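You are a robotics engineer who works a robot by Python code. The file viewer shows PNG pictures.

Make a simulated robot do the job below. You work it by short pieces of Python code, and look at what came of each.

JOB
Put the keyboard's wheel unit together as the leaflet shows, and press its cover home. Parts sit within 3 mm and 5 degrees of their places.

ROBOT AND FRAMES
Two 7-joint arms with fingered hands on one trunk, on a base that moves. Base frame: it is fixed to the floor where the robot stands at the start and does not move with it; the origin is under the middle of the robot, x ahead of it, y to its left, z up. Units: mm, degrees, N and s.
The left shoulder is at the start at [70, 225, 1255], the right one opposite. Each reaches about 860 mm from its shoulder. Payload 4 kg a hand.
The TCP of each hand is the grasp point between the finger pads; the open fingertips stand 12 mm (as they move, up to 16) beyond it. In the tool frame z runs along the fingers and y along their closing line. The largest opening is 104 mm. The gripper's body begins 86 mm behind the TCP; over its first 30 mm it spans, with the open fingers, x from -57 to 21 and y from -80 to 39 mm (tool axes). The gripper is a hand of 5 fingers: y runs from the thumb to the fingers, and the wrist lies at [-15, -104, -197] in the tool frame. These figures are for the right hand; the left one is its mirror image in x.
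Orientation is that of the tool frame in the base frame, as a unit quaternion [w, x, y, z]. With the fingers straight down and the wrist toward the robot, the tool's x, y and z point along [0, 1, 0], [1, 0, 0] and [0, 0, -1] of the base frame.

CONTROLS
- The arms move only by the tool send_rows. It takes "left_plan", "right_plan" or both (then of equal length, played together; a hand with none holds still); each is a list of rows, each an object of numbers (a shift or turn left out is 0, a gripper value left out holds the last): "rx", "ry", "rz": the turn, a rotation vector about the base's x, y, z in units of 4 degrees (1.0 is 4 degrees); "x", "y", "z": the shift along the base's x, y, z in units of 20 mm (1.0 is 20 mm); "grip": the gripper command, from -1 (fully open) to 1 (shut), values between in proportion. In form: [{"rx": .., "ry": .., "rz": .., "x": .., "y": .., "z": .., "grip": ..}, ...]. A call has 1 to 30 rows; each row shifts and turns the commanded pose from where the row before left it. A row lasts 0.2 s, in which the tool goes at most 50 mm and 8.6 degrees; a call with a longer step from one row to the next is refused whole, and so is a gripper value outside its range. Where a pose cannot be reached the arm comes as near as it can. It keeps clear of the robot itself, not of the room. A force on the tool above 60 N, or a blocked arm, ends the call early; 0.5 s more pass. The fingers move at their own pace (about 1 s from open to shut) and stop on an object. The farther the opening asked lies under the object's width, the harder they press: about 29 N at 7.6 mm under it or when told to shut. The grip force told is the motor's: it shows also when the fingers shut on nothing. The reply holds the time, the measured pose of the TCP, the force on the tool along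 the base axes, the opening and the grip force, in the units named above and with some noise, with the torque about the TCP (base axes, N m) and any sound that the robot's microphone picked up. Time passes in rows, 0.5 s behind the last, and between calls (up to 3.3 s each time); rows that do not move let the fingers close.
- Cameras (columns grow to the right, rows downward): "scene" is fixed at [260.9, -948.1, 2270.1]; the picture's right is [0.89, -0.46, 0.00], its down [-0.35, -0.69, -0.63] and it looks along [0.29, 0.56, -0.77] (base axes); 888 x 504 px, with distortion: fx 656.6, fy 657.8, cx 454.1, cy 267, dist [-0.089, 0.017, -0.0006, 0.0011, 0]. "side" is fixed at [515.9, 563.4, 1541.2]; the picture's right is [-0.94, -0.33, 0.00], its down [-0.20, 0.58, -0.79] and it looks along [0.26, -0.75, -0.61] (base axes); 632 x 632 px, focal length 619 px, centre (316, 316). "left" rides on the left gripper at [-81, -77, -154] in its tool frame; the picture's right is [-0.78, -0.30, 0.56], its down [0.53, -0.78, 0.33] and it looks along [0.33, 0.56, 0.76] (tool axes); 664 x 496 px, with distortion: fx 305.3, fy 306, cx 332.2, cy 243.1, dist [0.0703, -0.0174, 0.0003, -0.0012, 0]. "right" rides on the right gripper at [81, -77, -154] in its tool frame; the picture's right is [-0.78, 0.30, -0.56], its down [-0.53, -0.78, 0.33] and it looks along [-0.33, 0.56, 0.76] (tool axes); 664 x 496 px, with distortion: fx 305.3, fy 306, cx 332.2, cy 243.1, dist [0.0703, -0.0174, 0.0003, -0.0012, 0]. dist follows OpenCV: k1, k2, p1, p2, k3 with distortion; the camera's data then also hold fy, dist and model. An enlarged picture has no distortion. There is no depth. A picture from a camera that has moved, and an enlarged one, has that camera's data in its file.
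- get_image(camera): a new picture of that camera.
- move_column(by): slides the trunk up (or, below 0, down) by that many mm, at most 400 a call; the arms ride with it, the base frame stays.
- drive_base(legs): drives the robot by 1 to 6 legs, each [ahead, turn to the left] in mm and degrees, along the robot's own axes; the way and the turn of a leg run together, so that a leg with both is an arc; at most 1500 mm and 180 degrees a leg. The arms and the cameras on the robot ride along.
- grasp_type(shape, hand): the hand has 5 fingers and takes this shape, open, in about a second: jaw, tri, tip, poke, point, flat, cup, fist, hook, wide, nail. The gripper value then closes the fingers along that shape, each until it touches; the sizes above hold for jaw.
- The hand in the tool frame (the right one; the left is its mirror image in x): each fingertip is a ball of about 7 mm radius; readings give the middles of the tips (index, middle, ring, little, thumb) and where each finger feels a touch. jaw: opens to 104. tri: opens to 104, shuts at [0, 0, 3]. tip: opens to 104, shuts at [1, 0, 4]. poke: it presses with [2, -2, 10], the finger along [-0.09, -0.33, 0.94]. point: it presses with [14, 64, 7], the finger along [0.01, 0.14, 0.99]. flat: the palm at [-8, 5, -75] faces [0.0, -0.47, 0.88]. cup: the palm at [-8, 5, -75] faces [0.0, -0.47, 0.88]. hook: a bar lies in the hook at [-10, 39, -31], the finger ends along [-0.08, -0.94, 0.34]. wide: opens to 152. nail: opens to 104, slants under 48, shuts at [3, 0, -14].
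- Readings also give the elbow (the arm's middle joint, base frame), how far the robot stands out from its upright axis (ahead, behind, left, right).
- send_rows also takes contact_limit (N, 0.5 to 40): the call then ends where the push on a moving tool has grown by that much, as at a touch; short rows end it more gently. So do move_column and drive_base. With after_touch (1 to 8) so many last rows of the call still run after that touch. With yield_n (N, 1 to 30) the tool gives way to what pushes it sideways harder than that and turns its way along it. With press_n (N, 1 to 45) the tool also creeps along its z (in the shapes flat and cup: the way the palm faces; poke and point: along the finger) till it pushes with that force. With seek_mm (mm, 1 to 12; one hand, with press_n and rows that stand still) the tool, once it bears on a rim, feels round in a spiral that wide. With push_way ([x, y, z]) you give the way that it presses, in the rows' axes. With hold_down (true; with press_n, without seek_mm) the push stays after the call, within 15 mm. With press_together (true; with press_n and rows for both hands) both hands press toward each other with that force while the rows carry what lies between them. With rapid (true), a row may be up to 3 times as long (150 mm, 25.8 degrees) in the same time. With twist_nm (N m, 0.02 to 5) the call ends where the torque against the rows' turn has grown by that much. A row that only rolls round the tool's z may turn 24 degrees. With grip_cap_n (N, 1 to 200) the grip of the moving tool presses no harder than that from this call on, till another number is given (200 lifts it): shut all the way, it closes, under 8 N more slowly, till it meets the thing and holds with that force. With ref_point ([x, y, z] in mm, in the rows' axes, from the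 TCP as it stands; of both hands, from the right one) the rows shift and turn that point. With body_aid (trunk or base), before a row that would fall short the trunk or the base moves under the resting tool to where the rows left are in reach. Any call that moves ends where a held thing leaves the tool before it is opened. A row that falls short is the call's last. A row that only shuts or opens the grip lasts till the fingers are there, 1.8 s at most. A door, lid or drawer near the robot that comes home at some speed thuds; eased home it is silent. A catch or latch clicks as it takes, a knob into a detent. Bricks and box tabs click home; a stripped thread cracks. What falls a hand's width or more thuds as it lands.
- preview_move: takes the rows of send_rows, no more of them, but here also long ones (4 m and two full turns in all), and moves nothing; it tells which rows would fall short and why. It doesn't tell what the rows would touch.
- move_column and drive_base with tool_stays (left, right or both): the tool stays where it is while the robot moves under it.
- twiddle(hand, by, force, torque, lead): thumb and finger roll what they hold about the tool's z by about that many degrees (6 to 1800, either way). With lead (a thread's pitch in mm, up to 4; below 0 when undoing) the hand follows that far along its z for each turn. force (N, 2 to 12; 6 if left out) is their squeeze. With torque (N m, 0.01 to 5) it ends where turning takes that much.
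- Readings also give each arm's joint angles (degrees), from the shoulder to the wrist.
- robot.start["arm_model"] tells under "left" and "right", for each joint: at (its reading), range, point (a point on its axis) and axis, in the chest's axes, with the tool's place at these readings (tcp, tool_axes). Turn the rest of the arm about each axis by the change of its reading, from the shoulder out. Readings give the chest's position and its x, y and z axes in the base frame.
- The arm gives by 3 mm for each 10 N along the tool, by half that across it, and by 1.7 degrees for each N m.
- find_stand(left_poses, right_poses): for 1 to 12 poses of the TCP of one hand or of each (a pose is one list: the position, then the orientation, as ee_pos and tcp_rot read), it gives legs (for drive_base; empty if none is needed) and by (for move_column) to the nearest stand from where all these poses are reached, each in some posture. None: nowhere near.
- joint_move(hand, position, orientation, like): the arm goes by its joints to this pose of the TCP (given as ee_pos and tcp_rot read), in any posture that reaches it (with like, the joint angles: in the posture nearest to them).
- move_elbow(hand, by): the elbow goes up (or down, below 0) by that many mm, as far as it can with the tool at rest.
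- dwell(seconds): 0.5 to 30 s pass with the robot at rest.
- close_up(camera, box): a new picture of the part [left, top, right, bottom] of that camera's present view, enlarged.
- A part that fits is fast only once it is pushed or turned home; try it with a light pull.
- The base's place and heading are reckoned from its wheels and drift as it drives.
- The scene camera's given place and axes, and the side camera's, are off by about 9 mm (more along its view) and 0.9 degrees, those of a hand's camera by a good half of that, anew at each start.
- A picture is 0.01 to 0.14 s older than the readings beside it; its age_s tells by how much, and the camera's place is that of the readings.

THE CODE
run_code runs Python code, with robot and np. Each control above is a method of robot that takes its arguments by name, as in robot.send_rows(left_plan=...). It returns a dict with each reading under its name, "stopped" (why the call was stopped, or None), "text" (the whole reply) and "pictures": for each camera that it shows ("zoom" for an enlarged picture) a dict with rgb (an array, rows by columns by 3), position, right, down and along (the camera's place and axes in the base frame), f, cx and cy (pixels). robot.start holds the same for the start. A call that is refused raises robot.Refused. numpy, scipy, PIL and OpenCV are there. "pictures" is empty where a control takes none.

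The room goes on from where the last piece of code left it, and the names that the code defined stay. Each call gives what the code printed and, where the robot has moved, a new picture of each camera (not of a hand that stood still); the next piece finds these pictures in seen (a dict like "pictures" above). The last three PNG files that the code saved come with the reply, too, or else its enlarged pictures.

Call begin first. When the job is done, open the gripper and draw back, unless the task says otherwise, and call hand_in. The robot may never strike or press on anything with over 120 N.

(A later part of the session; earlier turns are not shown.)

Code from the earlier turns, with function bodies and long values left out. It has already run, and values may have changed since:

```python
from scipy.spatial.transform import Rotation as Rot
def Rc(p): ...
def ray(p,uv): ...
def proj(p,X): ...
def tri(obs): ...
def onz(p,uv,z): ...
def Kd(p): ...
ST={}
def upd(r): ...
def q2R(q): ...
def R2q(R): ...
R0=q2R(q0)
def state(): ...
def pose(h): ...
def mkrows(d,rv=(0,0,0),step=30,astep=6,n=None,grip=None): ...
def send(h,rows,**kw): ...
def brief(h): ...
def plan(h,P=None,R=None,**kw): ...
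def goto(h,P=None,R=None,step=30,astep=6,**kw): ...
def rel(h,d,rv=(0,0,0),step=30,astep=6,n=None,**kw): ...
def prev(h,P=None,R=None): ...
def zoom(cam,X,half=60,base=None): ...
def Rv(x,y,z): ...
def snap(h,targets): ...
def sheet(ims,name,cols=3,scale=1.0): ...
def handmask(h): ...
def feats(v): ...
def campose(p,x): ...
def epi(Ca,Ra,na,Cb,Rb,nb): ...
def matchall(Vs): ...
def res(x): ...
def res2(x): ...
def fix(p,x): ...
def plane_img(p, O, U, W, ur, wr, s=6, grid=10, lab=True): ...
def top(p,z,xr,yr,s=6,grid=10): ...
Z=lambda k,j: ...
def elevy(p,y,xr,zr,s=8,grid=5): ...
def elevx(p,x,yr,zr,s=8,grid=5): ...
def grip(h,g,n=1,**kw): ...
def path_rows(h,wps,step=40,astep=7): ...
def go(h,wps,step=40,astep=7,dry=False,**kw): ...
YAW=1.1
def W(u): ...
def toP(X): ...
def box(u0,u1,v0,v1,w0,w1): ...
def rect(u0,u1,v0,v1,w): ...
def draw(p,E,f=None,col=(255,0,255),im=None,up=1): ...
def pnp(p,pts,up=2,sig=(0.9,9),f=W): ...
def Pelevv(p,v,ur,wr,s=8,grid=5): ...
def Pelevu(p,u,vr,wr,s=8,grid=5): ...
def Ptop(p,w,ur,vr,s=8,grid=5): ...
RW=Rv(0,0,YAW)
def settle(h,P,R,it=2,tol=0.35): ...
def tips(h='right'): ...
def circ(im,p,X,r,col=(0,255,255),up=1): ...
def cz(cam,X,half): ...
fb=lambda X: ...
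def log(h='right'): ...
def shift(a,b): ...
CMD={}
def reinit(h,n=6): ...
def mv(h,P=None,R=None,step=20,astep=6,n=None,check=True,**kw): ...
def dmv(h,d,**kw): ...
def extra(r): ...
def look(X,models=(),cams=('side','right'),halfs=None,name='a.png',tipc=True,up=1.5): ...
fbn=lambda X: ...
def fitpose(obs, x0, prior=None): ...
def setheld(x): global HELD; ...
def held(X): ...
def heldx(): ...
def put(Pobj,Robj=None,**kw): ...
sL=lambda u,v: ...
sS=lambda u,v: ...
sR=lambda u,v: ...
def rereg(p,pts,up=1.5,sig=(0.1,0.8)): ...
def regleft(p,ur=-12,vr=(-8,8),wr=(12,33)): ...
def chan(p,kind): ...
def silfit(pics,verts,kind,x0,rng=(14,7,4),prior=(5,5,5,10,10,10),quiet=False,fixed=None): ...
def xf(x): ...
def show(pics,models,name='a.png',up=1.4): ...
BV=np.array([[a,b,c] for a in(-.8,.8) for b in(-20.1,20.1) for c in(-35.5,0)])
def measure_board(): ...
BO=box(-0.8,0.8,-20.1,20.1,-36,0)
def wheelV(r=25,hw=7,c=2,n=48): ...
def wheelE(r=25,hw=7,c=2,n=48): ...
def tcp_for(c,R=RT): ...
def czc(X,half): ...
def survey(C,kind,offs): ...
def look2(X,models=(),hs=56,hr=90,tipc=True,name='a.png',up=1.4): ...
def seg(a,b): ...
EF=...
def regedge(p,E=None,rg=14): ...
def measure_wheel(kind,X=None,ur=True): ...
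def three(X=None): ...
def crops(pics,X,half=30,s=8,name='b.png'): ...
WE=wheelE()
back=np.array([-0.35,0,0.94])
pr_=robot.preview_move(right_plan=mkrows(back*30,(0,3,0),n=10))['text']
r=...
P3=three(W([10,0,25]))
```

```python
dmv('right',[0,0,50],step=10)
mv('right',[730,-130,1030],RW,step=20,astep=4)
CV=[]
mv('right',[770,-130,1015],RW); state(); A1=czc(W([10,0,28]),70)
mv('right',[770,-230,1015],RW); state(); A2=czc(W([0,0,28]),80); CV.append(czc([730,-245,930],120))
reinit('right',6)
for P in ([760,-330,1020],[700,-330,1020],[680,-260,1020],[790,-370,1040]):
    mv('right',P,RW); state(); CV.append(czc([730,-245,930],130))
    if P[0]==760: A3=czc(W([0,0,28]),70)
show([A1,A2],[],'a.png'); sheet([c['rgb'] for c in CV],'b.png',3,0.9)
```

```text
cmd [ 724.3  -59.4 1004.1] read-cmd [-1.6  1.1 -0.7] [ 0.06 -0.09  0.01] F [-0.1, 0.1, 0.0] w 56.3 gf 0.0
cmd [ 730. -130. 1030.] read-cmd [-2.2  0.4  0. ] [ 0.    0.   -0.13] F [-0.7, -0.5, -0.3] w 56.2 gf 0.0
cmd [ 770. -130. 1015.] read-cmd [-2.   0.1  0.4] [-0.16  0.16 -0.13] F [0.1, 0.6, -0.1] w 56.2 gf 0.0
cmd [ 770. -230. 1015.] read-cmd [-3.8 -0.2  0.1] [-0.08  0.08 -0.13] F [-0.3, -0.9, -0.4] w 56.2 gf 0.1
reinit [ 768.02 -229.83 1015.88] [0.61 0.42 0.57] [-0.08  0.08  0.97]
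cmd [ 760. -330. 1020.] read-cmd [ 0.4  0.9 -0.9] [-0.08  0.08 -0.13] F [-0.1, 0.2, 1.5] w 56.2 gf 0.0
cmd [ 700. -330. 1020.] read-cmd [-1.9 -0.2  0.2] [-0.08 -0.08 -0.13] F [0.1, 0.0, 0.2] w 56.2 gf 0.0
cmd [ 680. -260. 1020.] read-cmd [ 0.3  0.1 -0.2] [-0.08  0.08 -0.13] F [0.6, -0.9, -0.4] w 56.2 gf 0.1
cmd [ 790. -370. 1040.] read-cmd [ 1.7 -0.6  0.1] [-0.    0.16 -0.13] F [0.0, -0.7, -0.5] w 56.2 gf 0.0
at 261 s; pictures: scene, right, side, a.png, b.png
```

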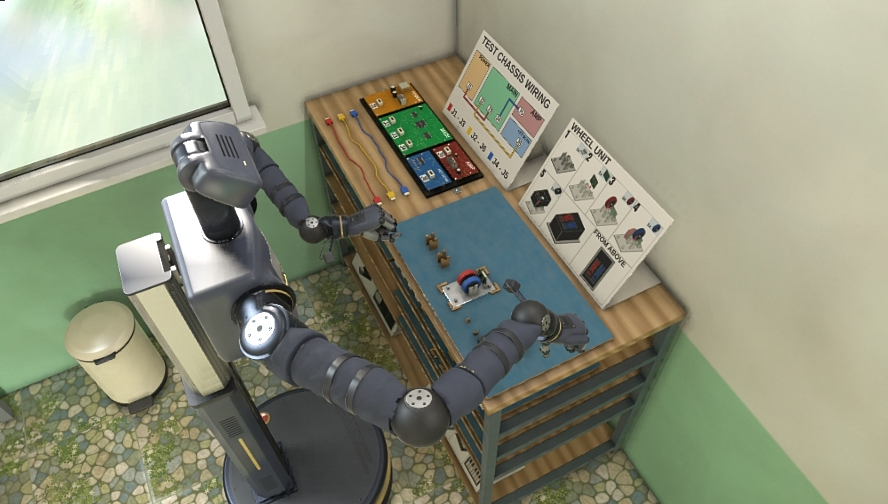

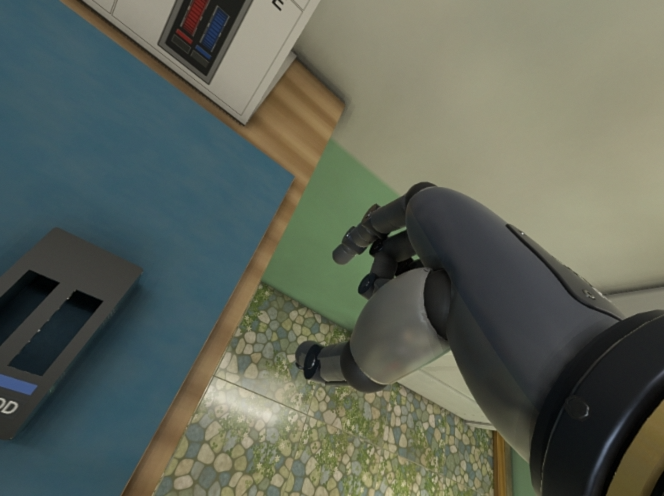

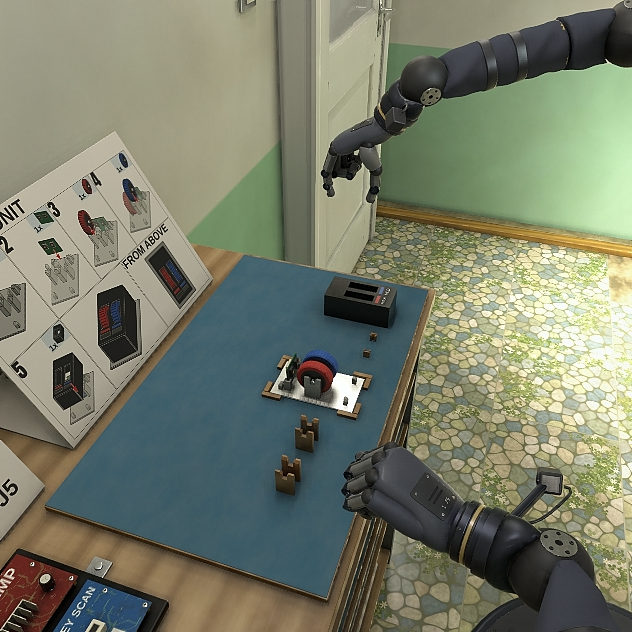

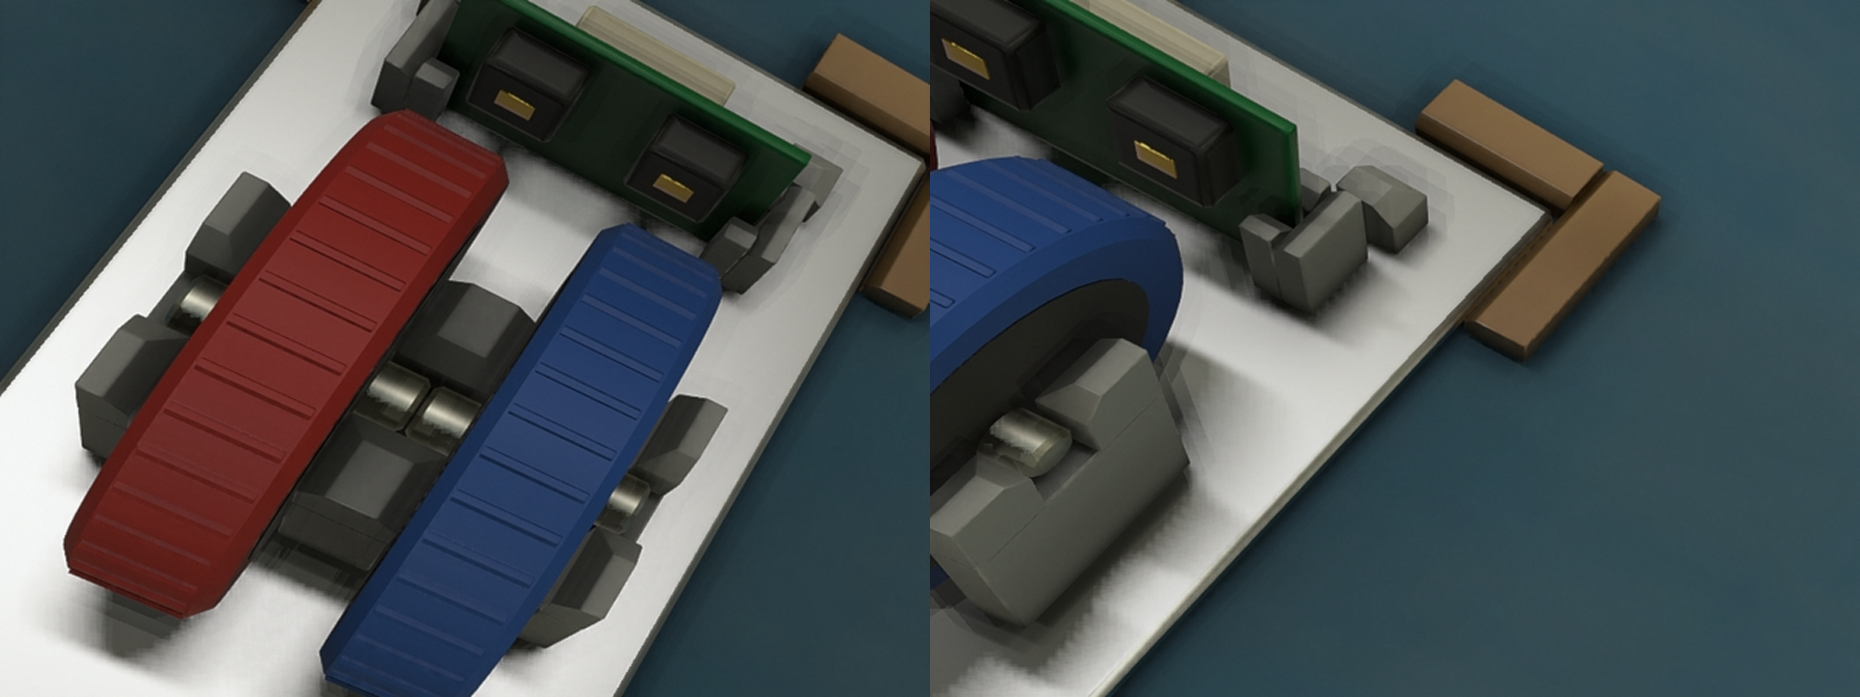

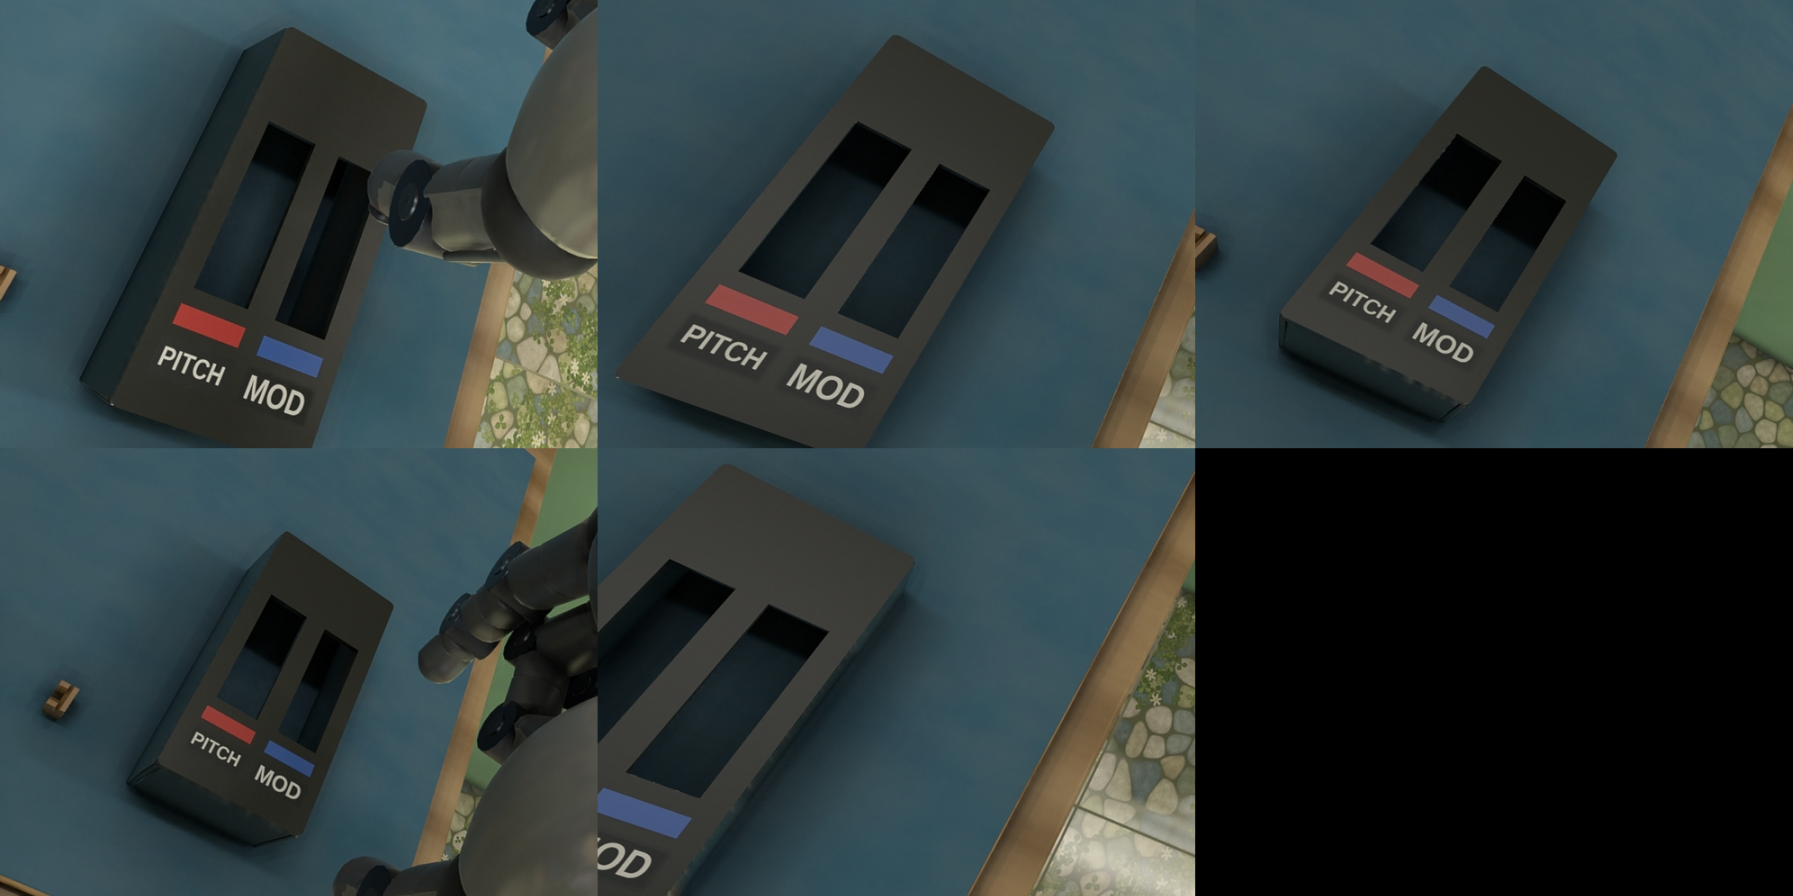

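```python
sheet([top(CV[k],935,(660,790),(-285,-205),7,5) for k in (1,2,3)],'a.png',3)
A1r=regedge(A1,rect(-62,62,-35.3,35.3,0)+EF,rg=16)
sheet([Ptop(A1r,28.3,(-30,50),(-35,35),10,5),Ptop(A1r,53.3,(-30,50),(-35,35),10,5)],'b.png',2)
print('top corner',tri([(CV[0],(290/.9,27/.9)),(CV[1],((896-597.6)/.9,35/.9)),(CV[2],((1484-1195.2)/.9,66/.9)),(CV[3],(286/.9,(531-448.2)/.9))]))
print('window corner',tri([(CV[0],(269/.9,122/.9)),(CV[1],((858-597.6)/.9,122/.9)),(CV[2],((1457-1195.2)/.9,134/.9)),(CV[3],(271/.9,(594-448.2)/.9))]))
print('bottom corner',tri([(CV[0],(80/.9,380/.9)),(CV[2],((1279-1195.2)/.9,347/.9)),(CV[3],(127/.9,(783-448.2)/.9))]))
```

```text
reg px [ 0.02  7.75 -8.5 ] mm [-1.36  0.2  -1.09]
top corner (array([ 783.02, -212.44,  932.99]), [1.2, 0.8, 1.1, 0.1])
window corner (array([ 752.87, -220.24,  932.67]), [1.2, 0.9, 1.0, 0.2])
bottom corner (array([ 673.09, -215.14,  888.46]), [1.4, 1.5, 0.4])
at 261 s; pictures: a.png, b.png
```

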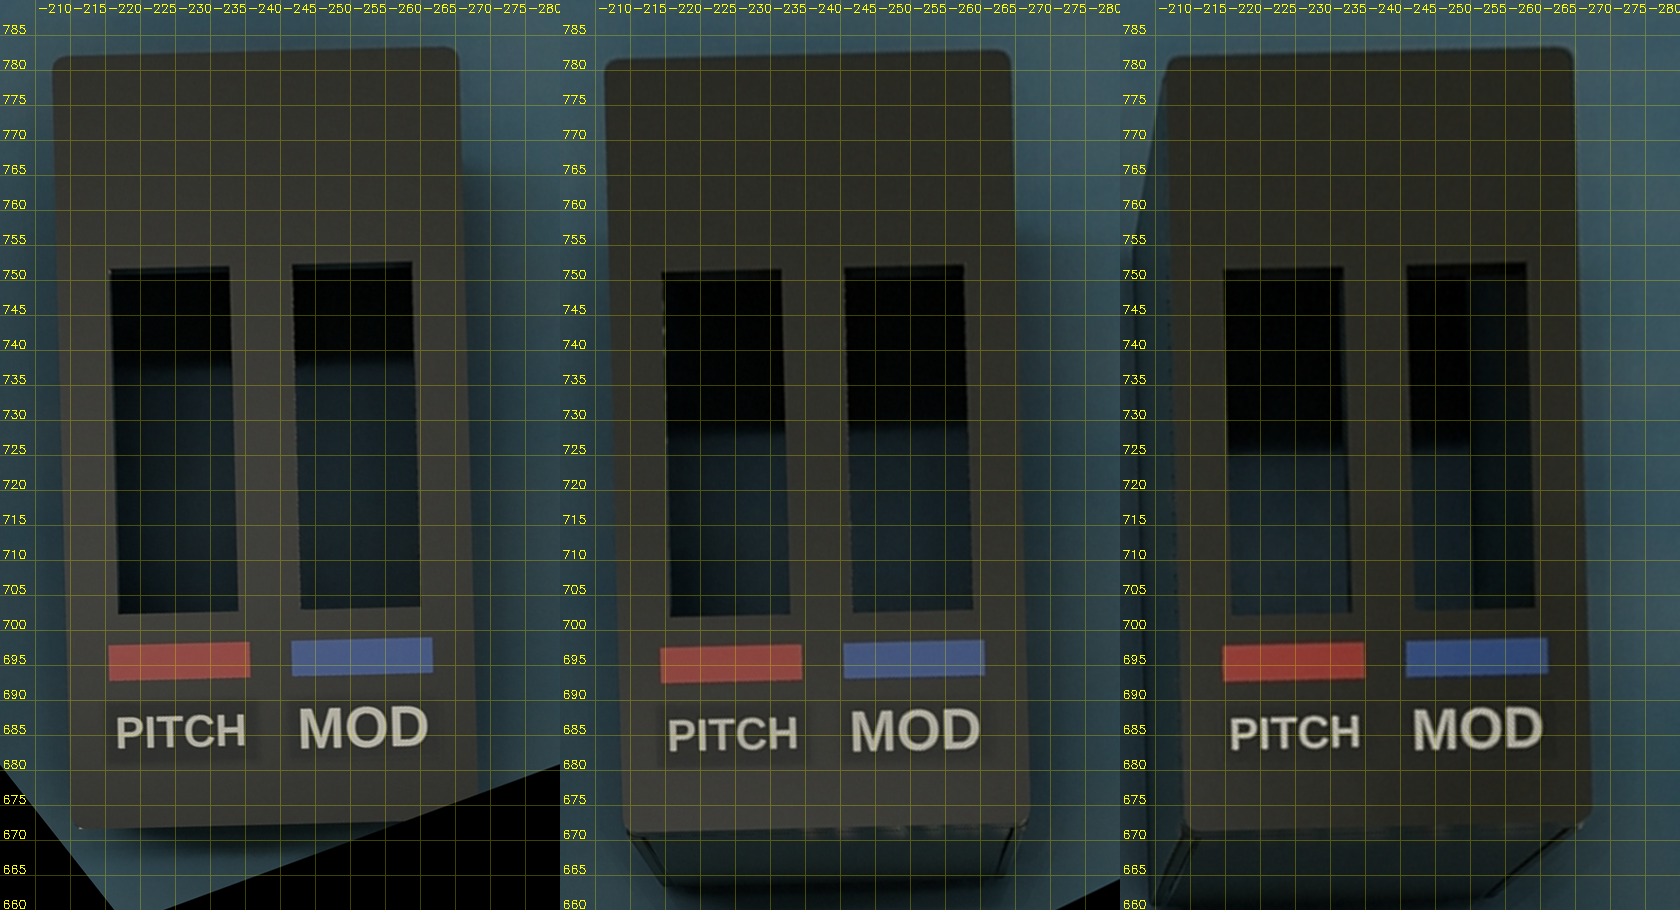

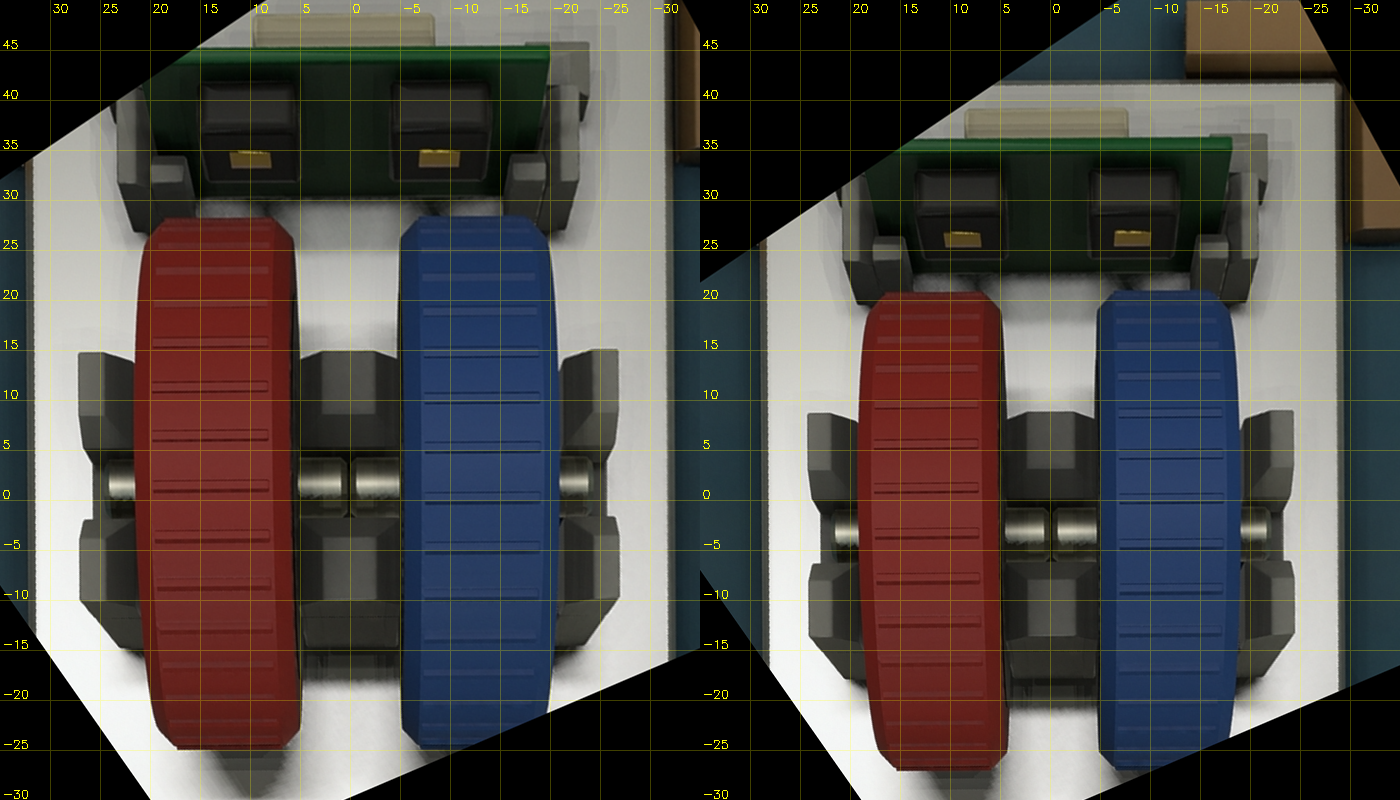

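```python
mv('right',[790,-150,1040],RW,step=30)
r=upd(robot.grasp_type(shape='poke',hand='right')); print(r['right_fingertips'],r['right_width'])
state(); print(ST['right_fingertips'])
S_=cz('side',CMD['right'][0]+[0,0,30],70)
S2=cz('side',W([35,0,25]),53); L2=regedge(cz('left',W([35,0,25]),70),rg=22); A=regedge(czc(W([35,0,25]),70),rect(-62,62,-35.3,35.3,0)+EF,rg=16)
x=silfit([S2,L2,A],BV,'green',np.r_[W([41.5,0,36]),0,3,YAW])
show([S_,S2],[(BO,xf(x))])
```

```text
cmd [ 790. -150. 1040.] read-cmd [ 0.2  0.8 -1.5] [-0.16  0.16 -0.13] F [-1.0, 0.7, 0.5] w 56.2 gf 0.1
[[1.9, 3.9, 3.5], [-8.9, -3.8, -41.2], [-24.8, -7.0, -50.9], [-38.4, -8.6, -55.3], [11.2, 0.0, -40.2]] 0.2
[[1.6, -0.4, 2.2], [-9.4, -4.2, -47.1], [-25.5, -7.5, -55.2], [-35.8, -9.3, -61.9], [6.4, -2.0, -40.2]]
reg px [  0.03   2.25 -15.75] mm [-0.38  2.1  -2.15]
reg px [ 0.01 -1.75  4.  ] mm [0.55 0.13 0.35]
fit [773.94 -45.46 930.65  -0.02   1.93   1.37] in plate frame [40.95  0.35 36.65] n [43, 23, 67] med 0.33655388098253003
at 265 s; pictures: scene, right, side, a.png
```

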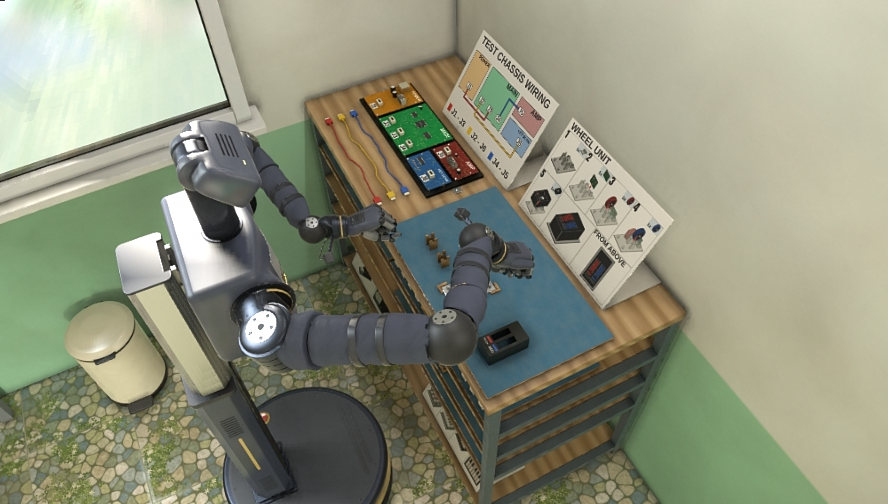

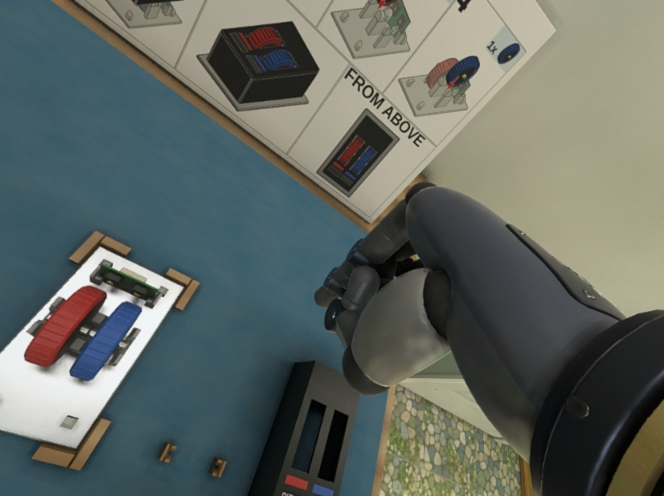

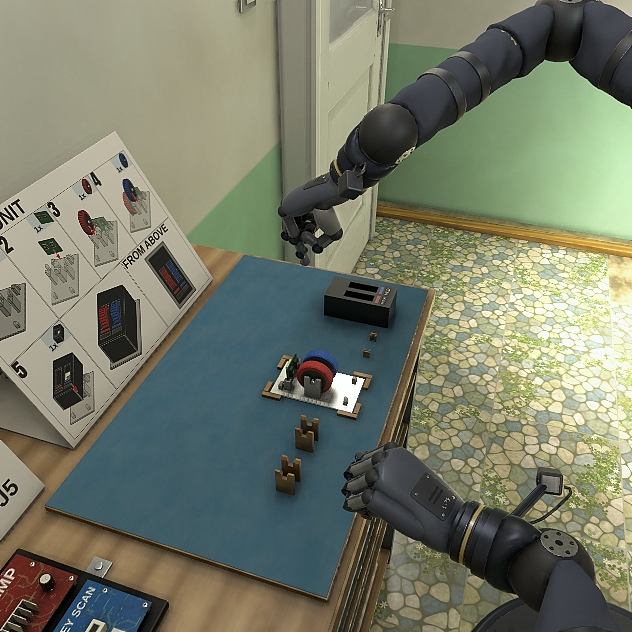

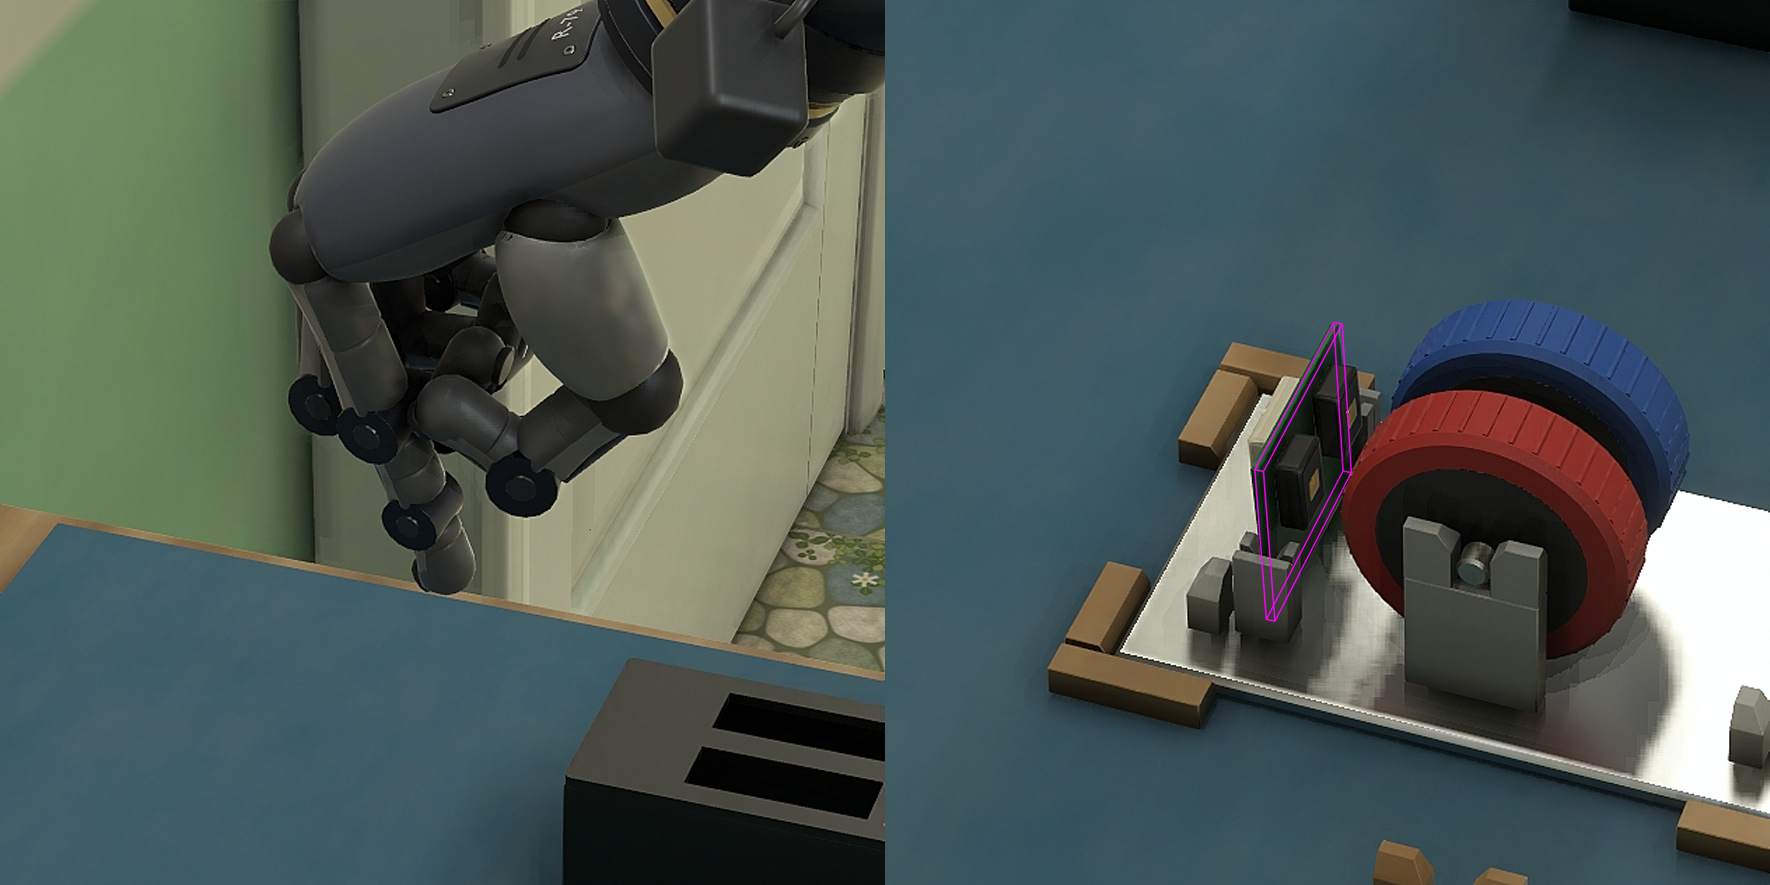

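```python
mv('right',W([60,-1.6,90]),RW,step=20)
r=mv('right',W([60,-1.6,31]),RW,step=4,contact_limit=2.5); extra(r)
def lean():
    S2=cz('side',W([40,0,25]),53)
    x=silfit([S2],BV,'green',np.r_[W([41,0.35,36.5]),0,2,YAW],rng=(8,5,3),prior=(3,0.02,0.02,0.02,5,1),quiet=True)
    return S2,x
S2,x0_=lean(); print('start',toP(x0_[:3]),x0_[3:])
u=60
for i in range(14):
    u-= 2.0 if u>56.5 else 0.6
    r=mv('right',W([u,-1.6,31]),RW,step=1); S2,x=lean(); t=toP(x[:3])[0]
    print('   u',round(u,1),'top u',round(t,2),'lean',round(x[4],2),r.get('right_touch'))
    if t<40.1 or x[4]<0.7 or u<51.5: break
show([S2],[(BO,xf(x))])
```

```text
cmd [793.02 -47.05 984.  ] read-cmd [0.28 1.35 0.4 ] [ 0.24 -0.08 -0.13] F [-0.5, 0.3, 0.9] w 0.2 gf 0.1
cmd [793.02 -47.05 925.  ] read-cmd [ 0.68 -1.05 -0.7 ] [ 0.24 -0.08 -0.13] F [-0.5, 0.0, 0.5] w 0.2 gf 0.1
[]
start [41.61  0.34 36.5 ] [0.   3.   1.29]
cmd [791.02 -47.09 925.  ] read-cmd [ 1.58 -0.31  0.3 ] [ 0.24 -0.08 -0.13] F [0.6, -0.4, 0.1] w 0.2 gf 0.0
   u 58.0 top u 41.61 lean 3.04 None
cmd [789.02 -47.12 925.  ] read-cmd [ 1.48  0.12 -1.8 ] [ 0.24 -0.08 -0.13] F [-0.3, 0.4, 0.0] w 0.2 gf 0.1
   u 56.0 top u 41.61 lean 2.95 None
cmd [788.42 -47.14 925.  ] read-cmd [-0.02  0.54 -0.7 ] [ 0.24 -0.08 -0.13] F [0.5, -0.5, 0.3] w 0.2 gf 0.1
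   u 55.4 top u 41.62 lean 3.03 None
cmd [787.82 -47.15 925.  ] read-cmd [ 0.58  0.45 -0.6 ] [ 0.24 -0.08 -0.13] F [0.2, 0.8, 0.1] w 0.2 gf 0.1
   u 54.8 top u 41.63 lean 3.07 None
cmd [787.22 -47.16 925.  ] read-cmd [1.58 1.56 0.9 ] [ 0.24 -0.08 -0.13] F [-0.4, 0.3, -1.2] w 0.2 gf 0.0
   u 54.2 top u 41.62 lean 2.99 None
cmd [786.62 -47.17 925.  ] read-cmd [ 0.68 -0.93  0.7 ] [ 0.24 -0.08 -0.13] F [-0.7, 0.3, -0.3] w 0.2 gf 0.0
   u 53.6 top u 41.63 lean 3.08 None
cmd [786.02 -47.18 925.  ] read-cmd [ 1.38 -1.02  0.7 ] [ 0.24 -0.08 -0.13] F [0.8, 0.1, -0.4] w 0.2 gf 0.1
   u 53.0 top u 41.64 lean 3.11 None
cmd [785.42 -47.19 925.  ] read-cmd [ 1.38 -0.61  0.7 ] [ 0.24 -0.08 -0.13] F [0.5, 1.3, -0.1] w 0.2 gf 0.1
   u 52.4 top u 39.45 lean -0.5 None
at 274 s; pictures: scene, right, side, a.png
```

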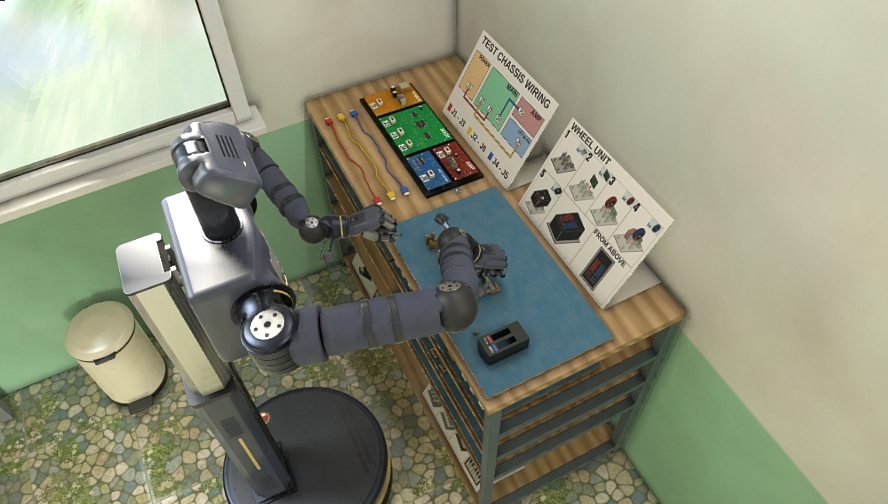

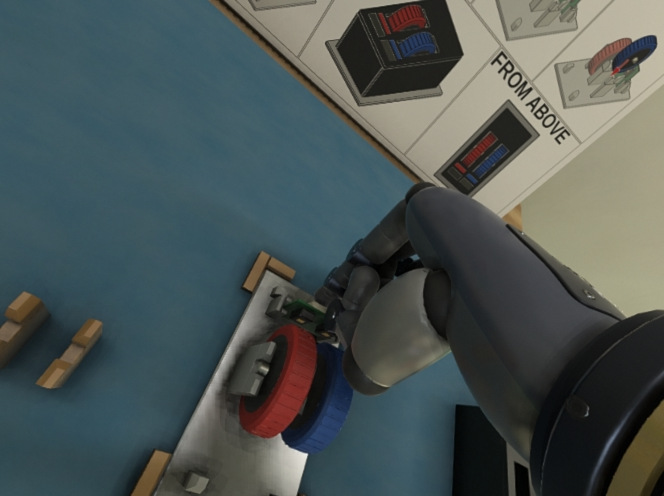

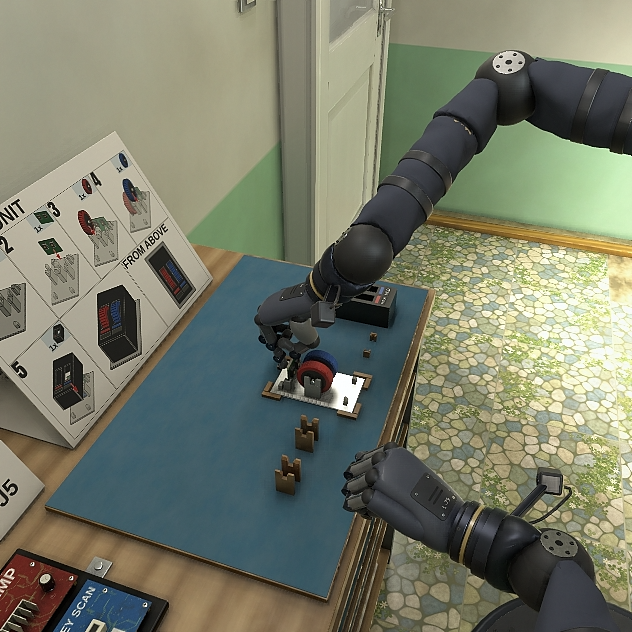

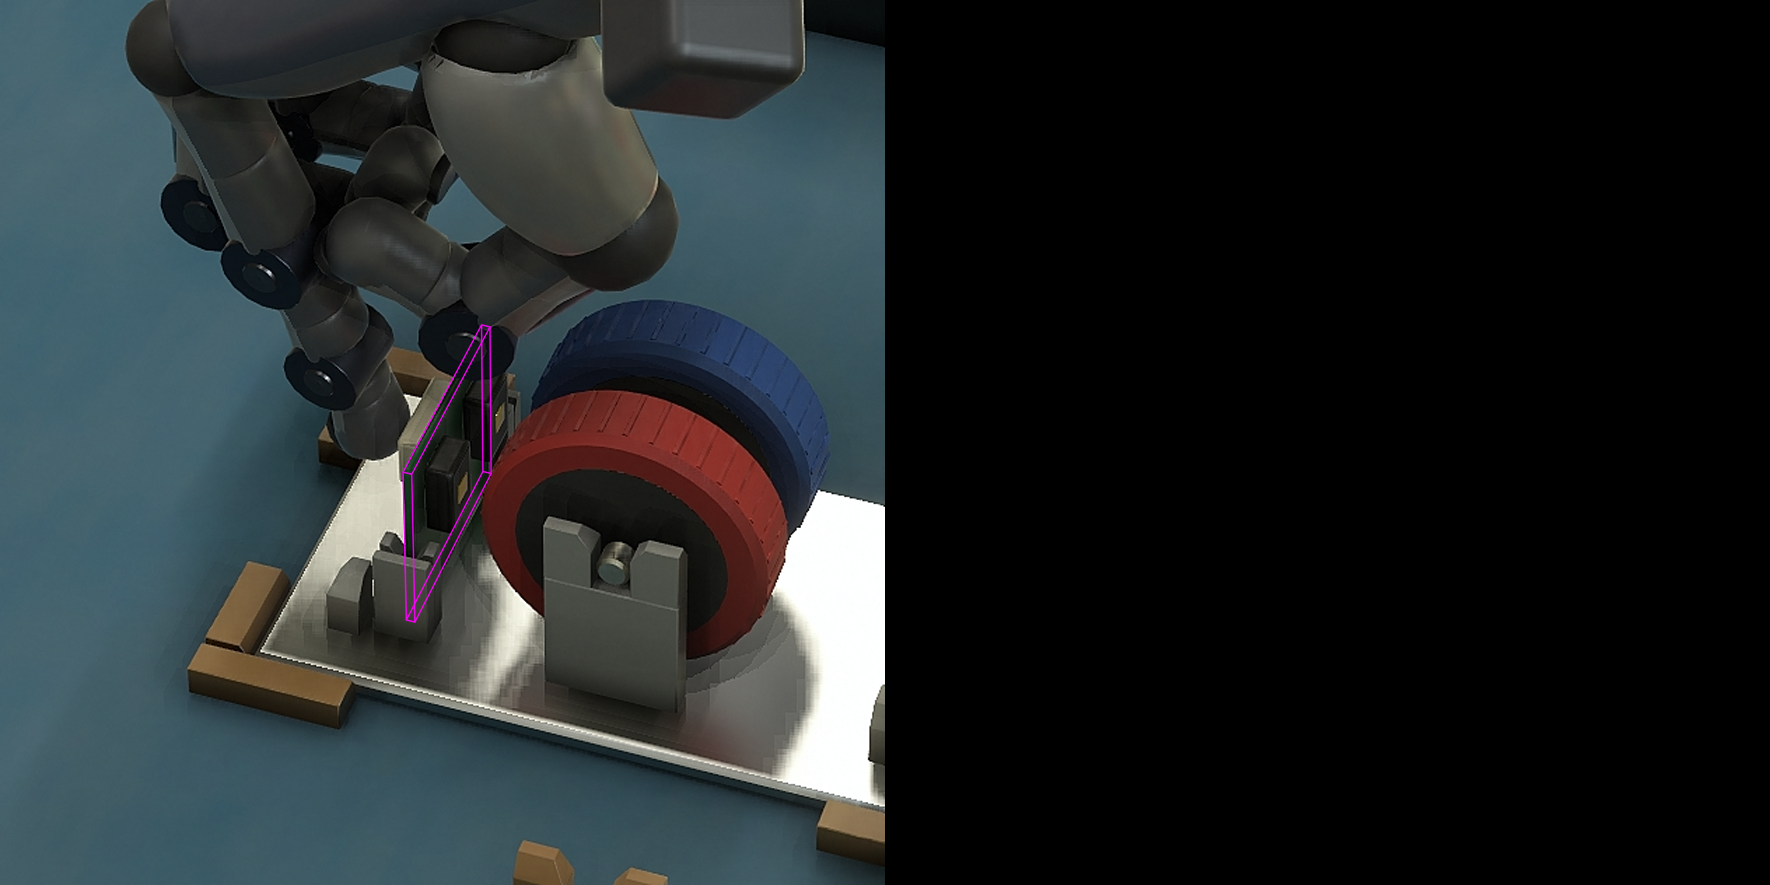

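```python
mv('right',W([60,-1.6,33]),RW,step=2); mv('right',W([62,-1.6,90]),RW,step=8)
mv('right',[728,-232,1030],RW,step=25)
S2,x=lean(); print('board',toP(x[:3]),x[3:])
r=upd(robot.grasp_type(shape='wide',hand='right')); print(r['right_width'],r['right_fingertips'])
for g in (-1,-0.8,-0.65,-0.5,-0.42):
    r=send('right',[dict(grip=g),dict(x=0.0),dict(x=0.0)]); print(g,r['right_width'],r['right_fingertips'])
S_=cz('side',CMD['right'][0]+[0,0,0],75)
show([S_,S2],[])
```

```text
cmd [793.02 -47.05 927.  ] read-cmd [-0.02 -0.95  0.3 ] [ 0.24 -0.08 -0.13] F [-0.2, -0.8, -0.6] w 0.2 gf 0.0
cmd [795.02 -47.01 984.  ] read-cmd [ 0.78 -1.09 -0.6 ] [ 0.24 -0.08 -0.13] F [0.8, 0.4, -0.2] w 0.2 gf 0.0
cmd [ 728. -232. 1030.] read-cmd [-0.3 -2.1  0.1] [ 0.33 -0.16 -0.13] F [0.6, 0.5, 0.6] w 0.2 gf 0.1
board [39.27  0.38 36.5 ] [ 0.   -0.97  1.55]
145.6 [[5.4, 79.0, -12.3], [-10.8, 81.5, -11.9], [-29.1, 79.1, -14.3], [-46.8, 69.9, -29.2], [-1.7, -78.8, -10.6]]
-1 151.8 [[6.1, 83.7, -15.4], [-10.5, 82.7, -12.9], [-28.2, 83.3, -16.8], [-46.3, 76.3, -37.8], [0.5, -83.9, -15.2]]
-0.8 136.7 [[6.0, 75.4, -8.7], [-10.8, 74.9, -6.3], [-28.9, 75.8, -9.8], [-44.2, 72.2, -31.8], [0.0, -76.8, -7.7]]
-0.65 124.6 [[5.8, 69.1, -4.7], [-11.2, 69.7, -2.1], [-27.6, 70.0, -6.9], [-43.0, 67.5, -27.0], [-0.9, -69.9, -4.5]]
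-0.5 114.3 [[5.5, 64.5, 0.5], [-10.7, 63.8, 1.5], [-26.6, 63.5, -3.6], [-43.1, 60.3, -23.3], [0.0, -65.1, -0.8]]
-0.42 108.6 [[6.3, 59.9, 1.5], [-11.5, 60.1, 2.3], [-27.3, 61.6, -1.2], [-42.7, 57.9, -19.4], [0.4, -61.2, 0.6]]
at 288 s; pictures: scene, right, side, a.png
```

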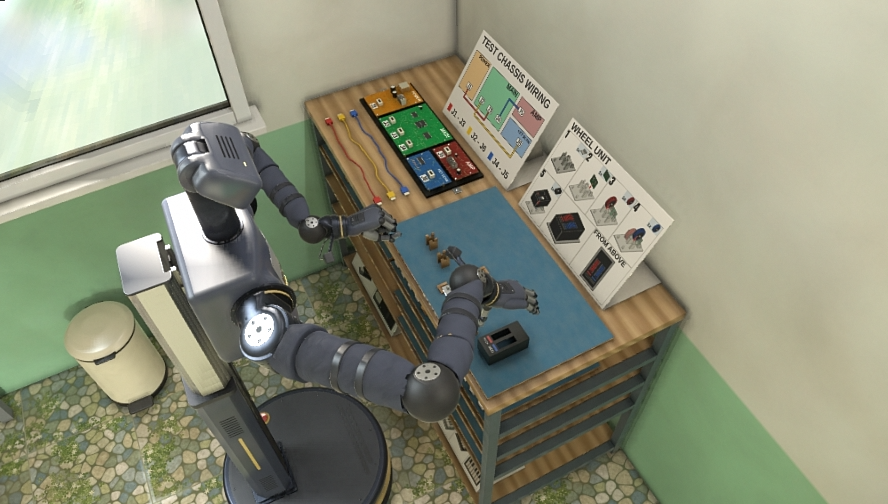

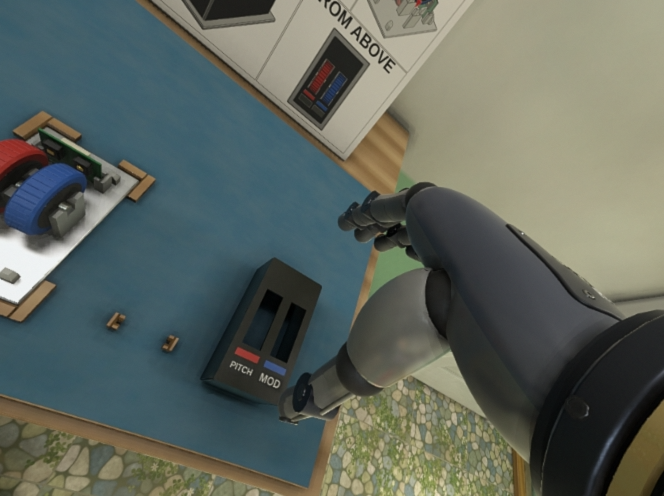

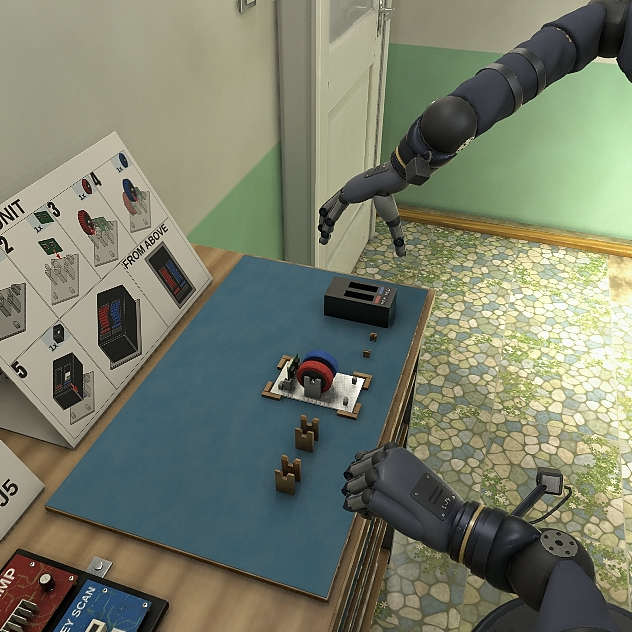

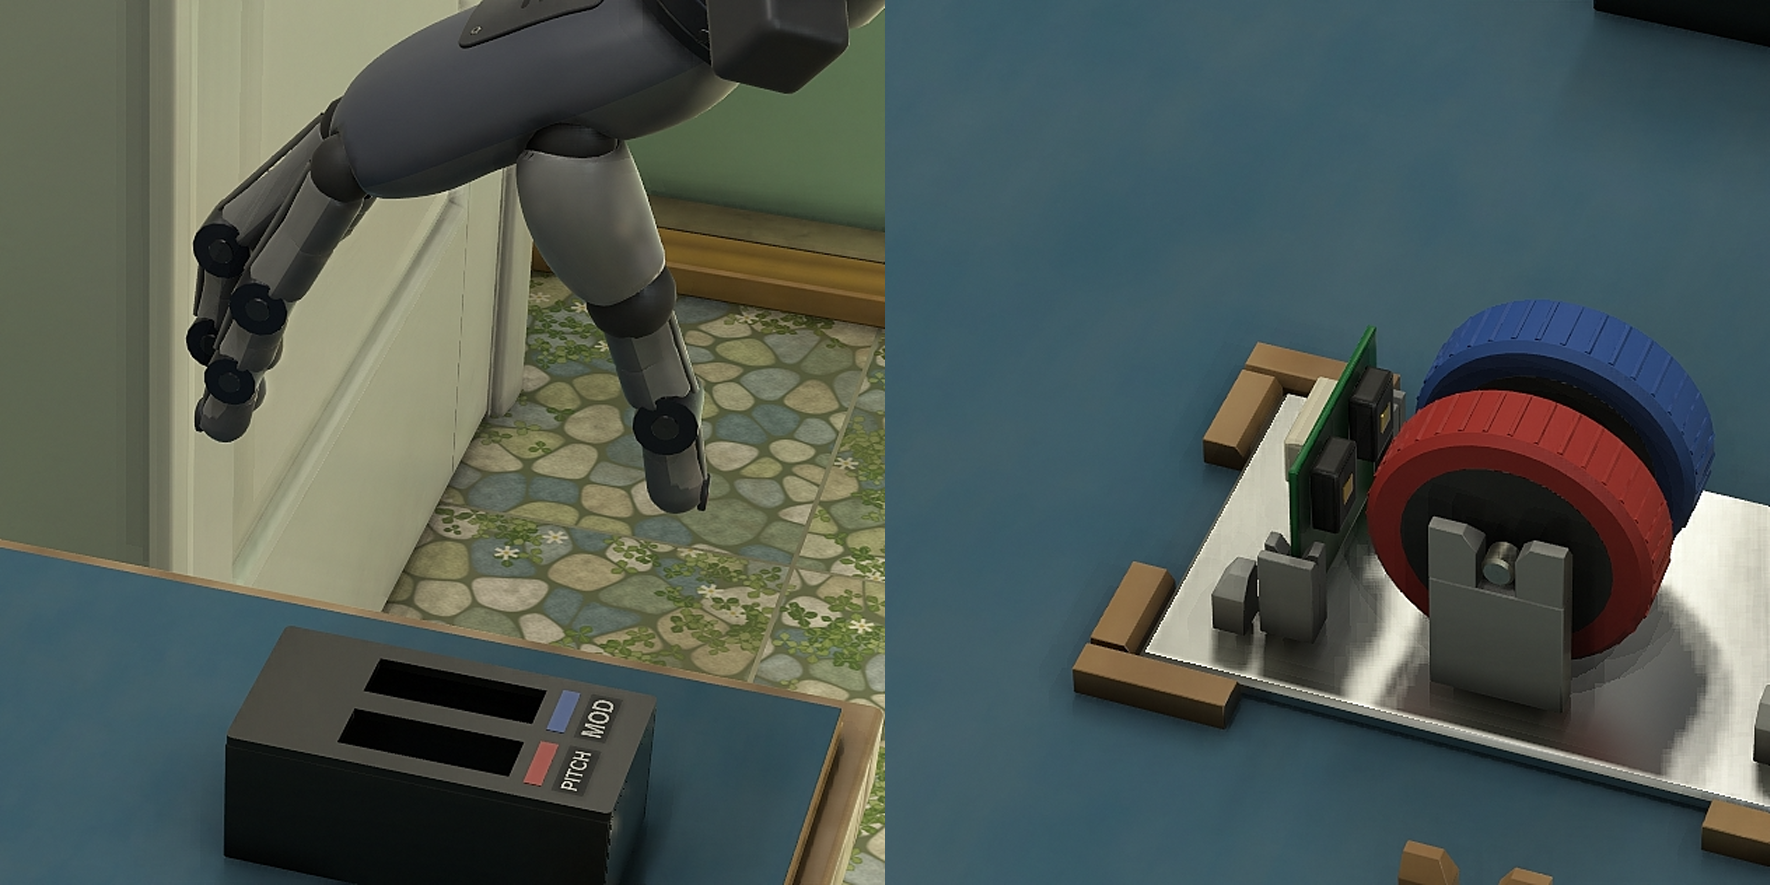

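```python
send('right',[dict(grip=-0.68),dict(x=0.0),dict(x=0.0)])
CC=np.array([727.5,-242.0,934.3]); RCv=Rot.from_euler('z',1.3,degrees=True)
RG=RCv*R0
mv('right',[727.8,-239.0,975],RG,step=15); reinit('right',6)
mv('right',[727.8,-239.0,950],RG,step=6)
r=mv('right',[727.8,-239.0,924],RG,step=3,contact_limit=3); extra(r)
CE=box(-55.3,55.3,-29.2,29.2,-44.5,0)+rect(-24.7,24.7,4.5,21.7,0)+rect(-24.7,24.7,-21.7,-4.5,0)
state(); print(ST['right_fingertips'],ST['right_joint angles'])
pics=look2(CC-[0,0,15],[(CE,xf(np.r_[CC,0,0,1.3]))],hs=60,hr=160)
```

```text
cmd [ 727.8 -239.   975. ] read-cmd [ 0.2 -0.3 -1. ] [ 0.24 -0.08 -0.33] F [-0.4, 0.5, -0.8] w 126.4 gf 0.0
reinit [ 727.75 -238.97  974.85] [0.66 0.74 0.51] [ 0.24 -0.08  0.97]
cmd [ 727.8 -239.   950. ] read-cmd [ 0.7 -0.8  0. ] [-0.16  0.16  0.16] F [0.2, 0.1, 0.7] w 126.4 gf 0.1
cmd [ 727.8 -239.   924. ] read-cmd [ 0.1  0.8 -0.2] [-0.16  0.16  0.16] F [-0.5, 0.6, -0.6] w 126.4 gf 0.0
[]
[[6.2, 70.7, -3.2], [-10.7, 71.5, -2.6], [-27.6, 70.7, -6.5], [-43.1, 65.1, -24.5], [-0.2, -70.8, -4.7]] [98.2, 51.4, -124.8, 109.0, -137.0, 47.5, -98.8]
at 297 s; pictures: scene, right, side, a.png
```

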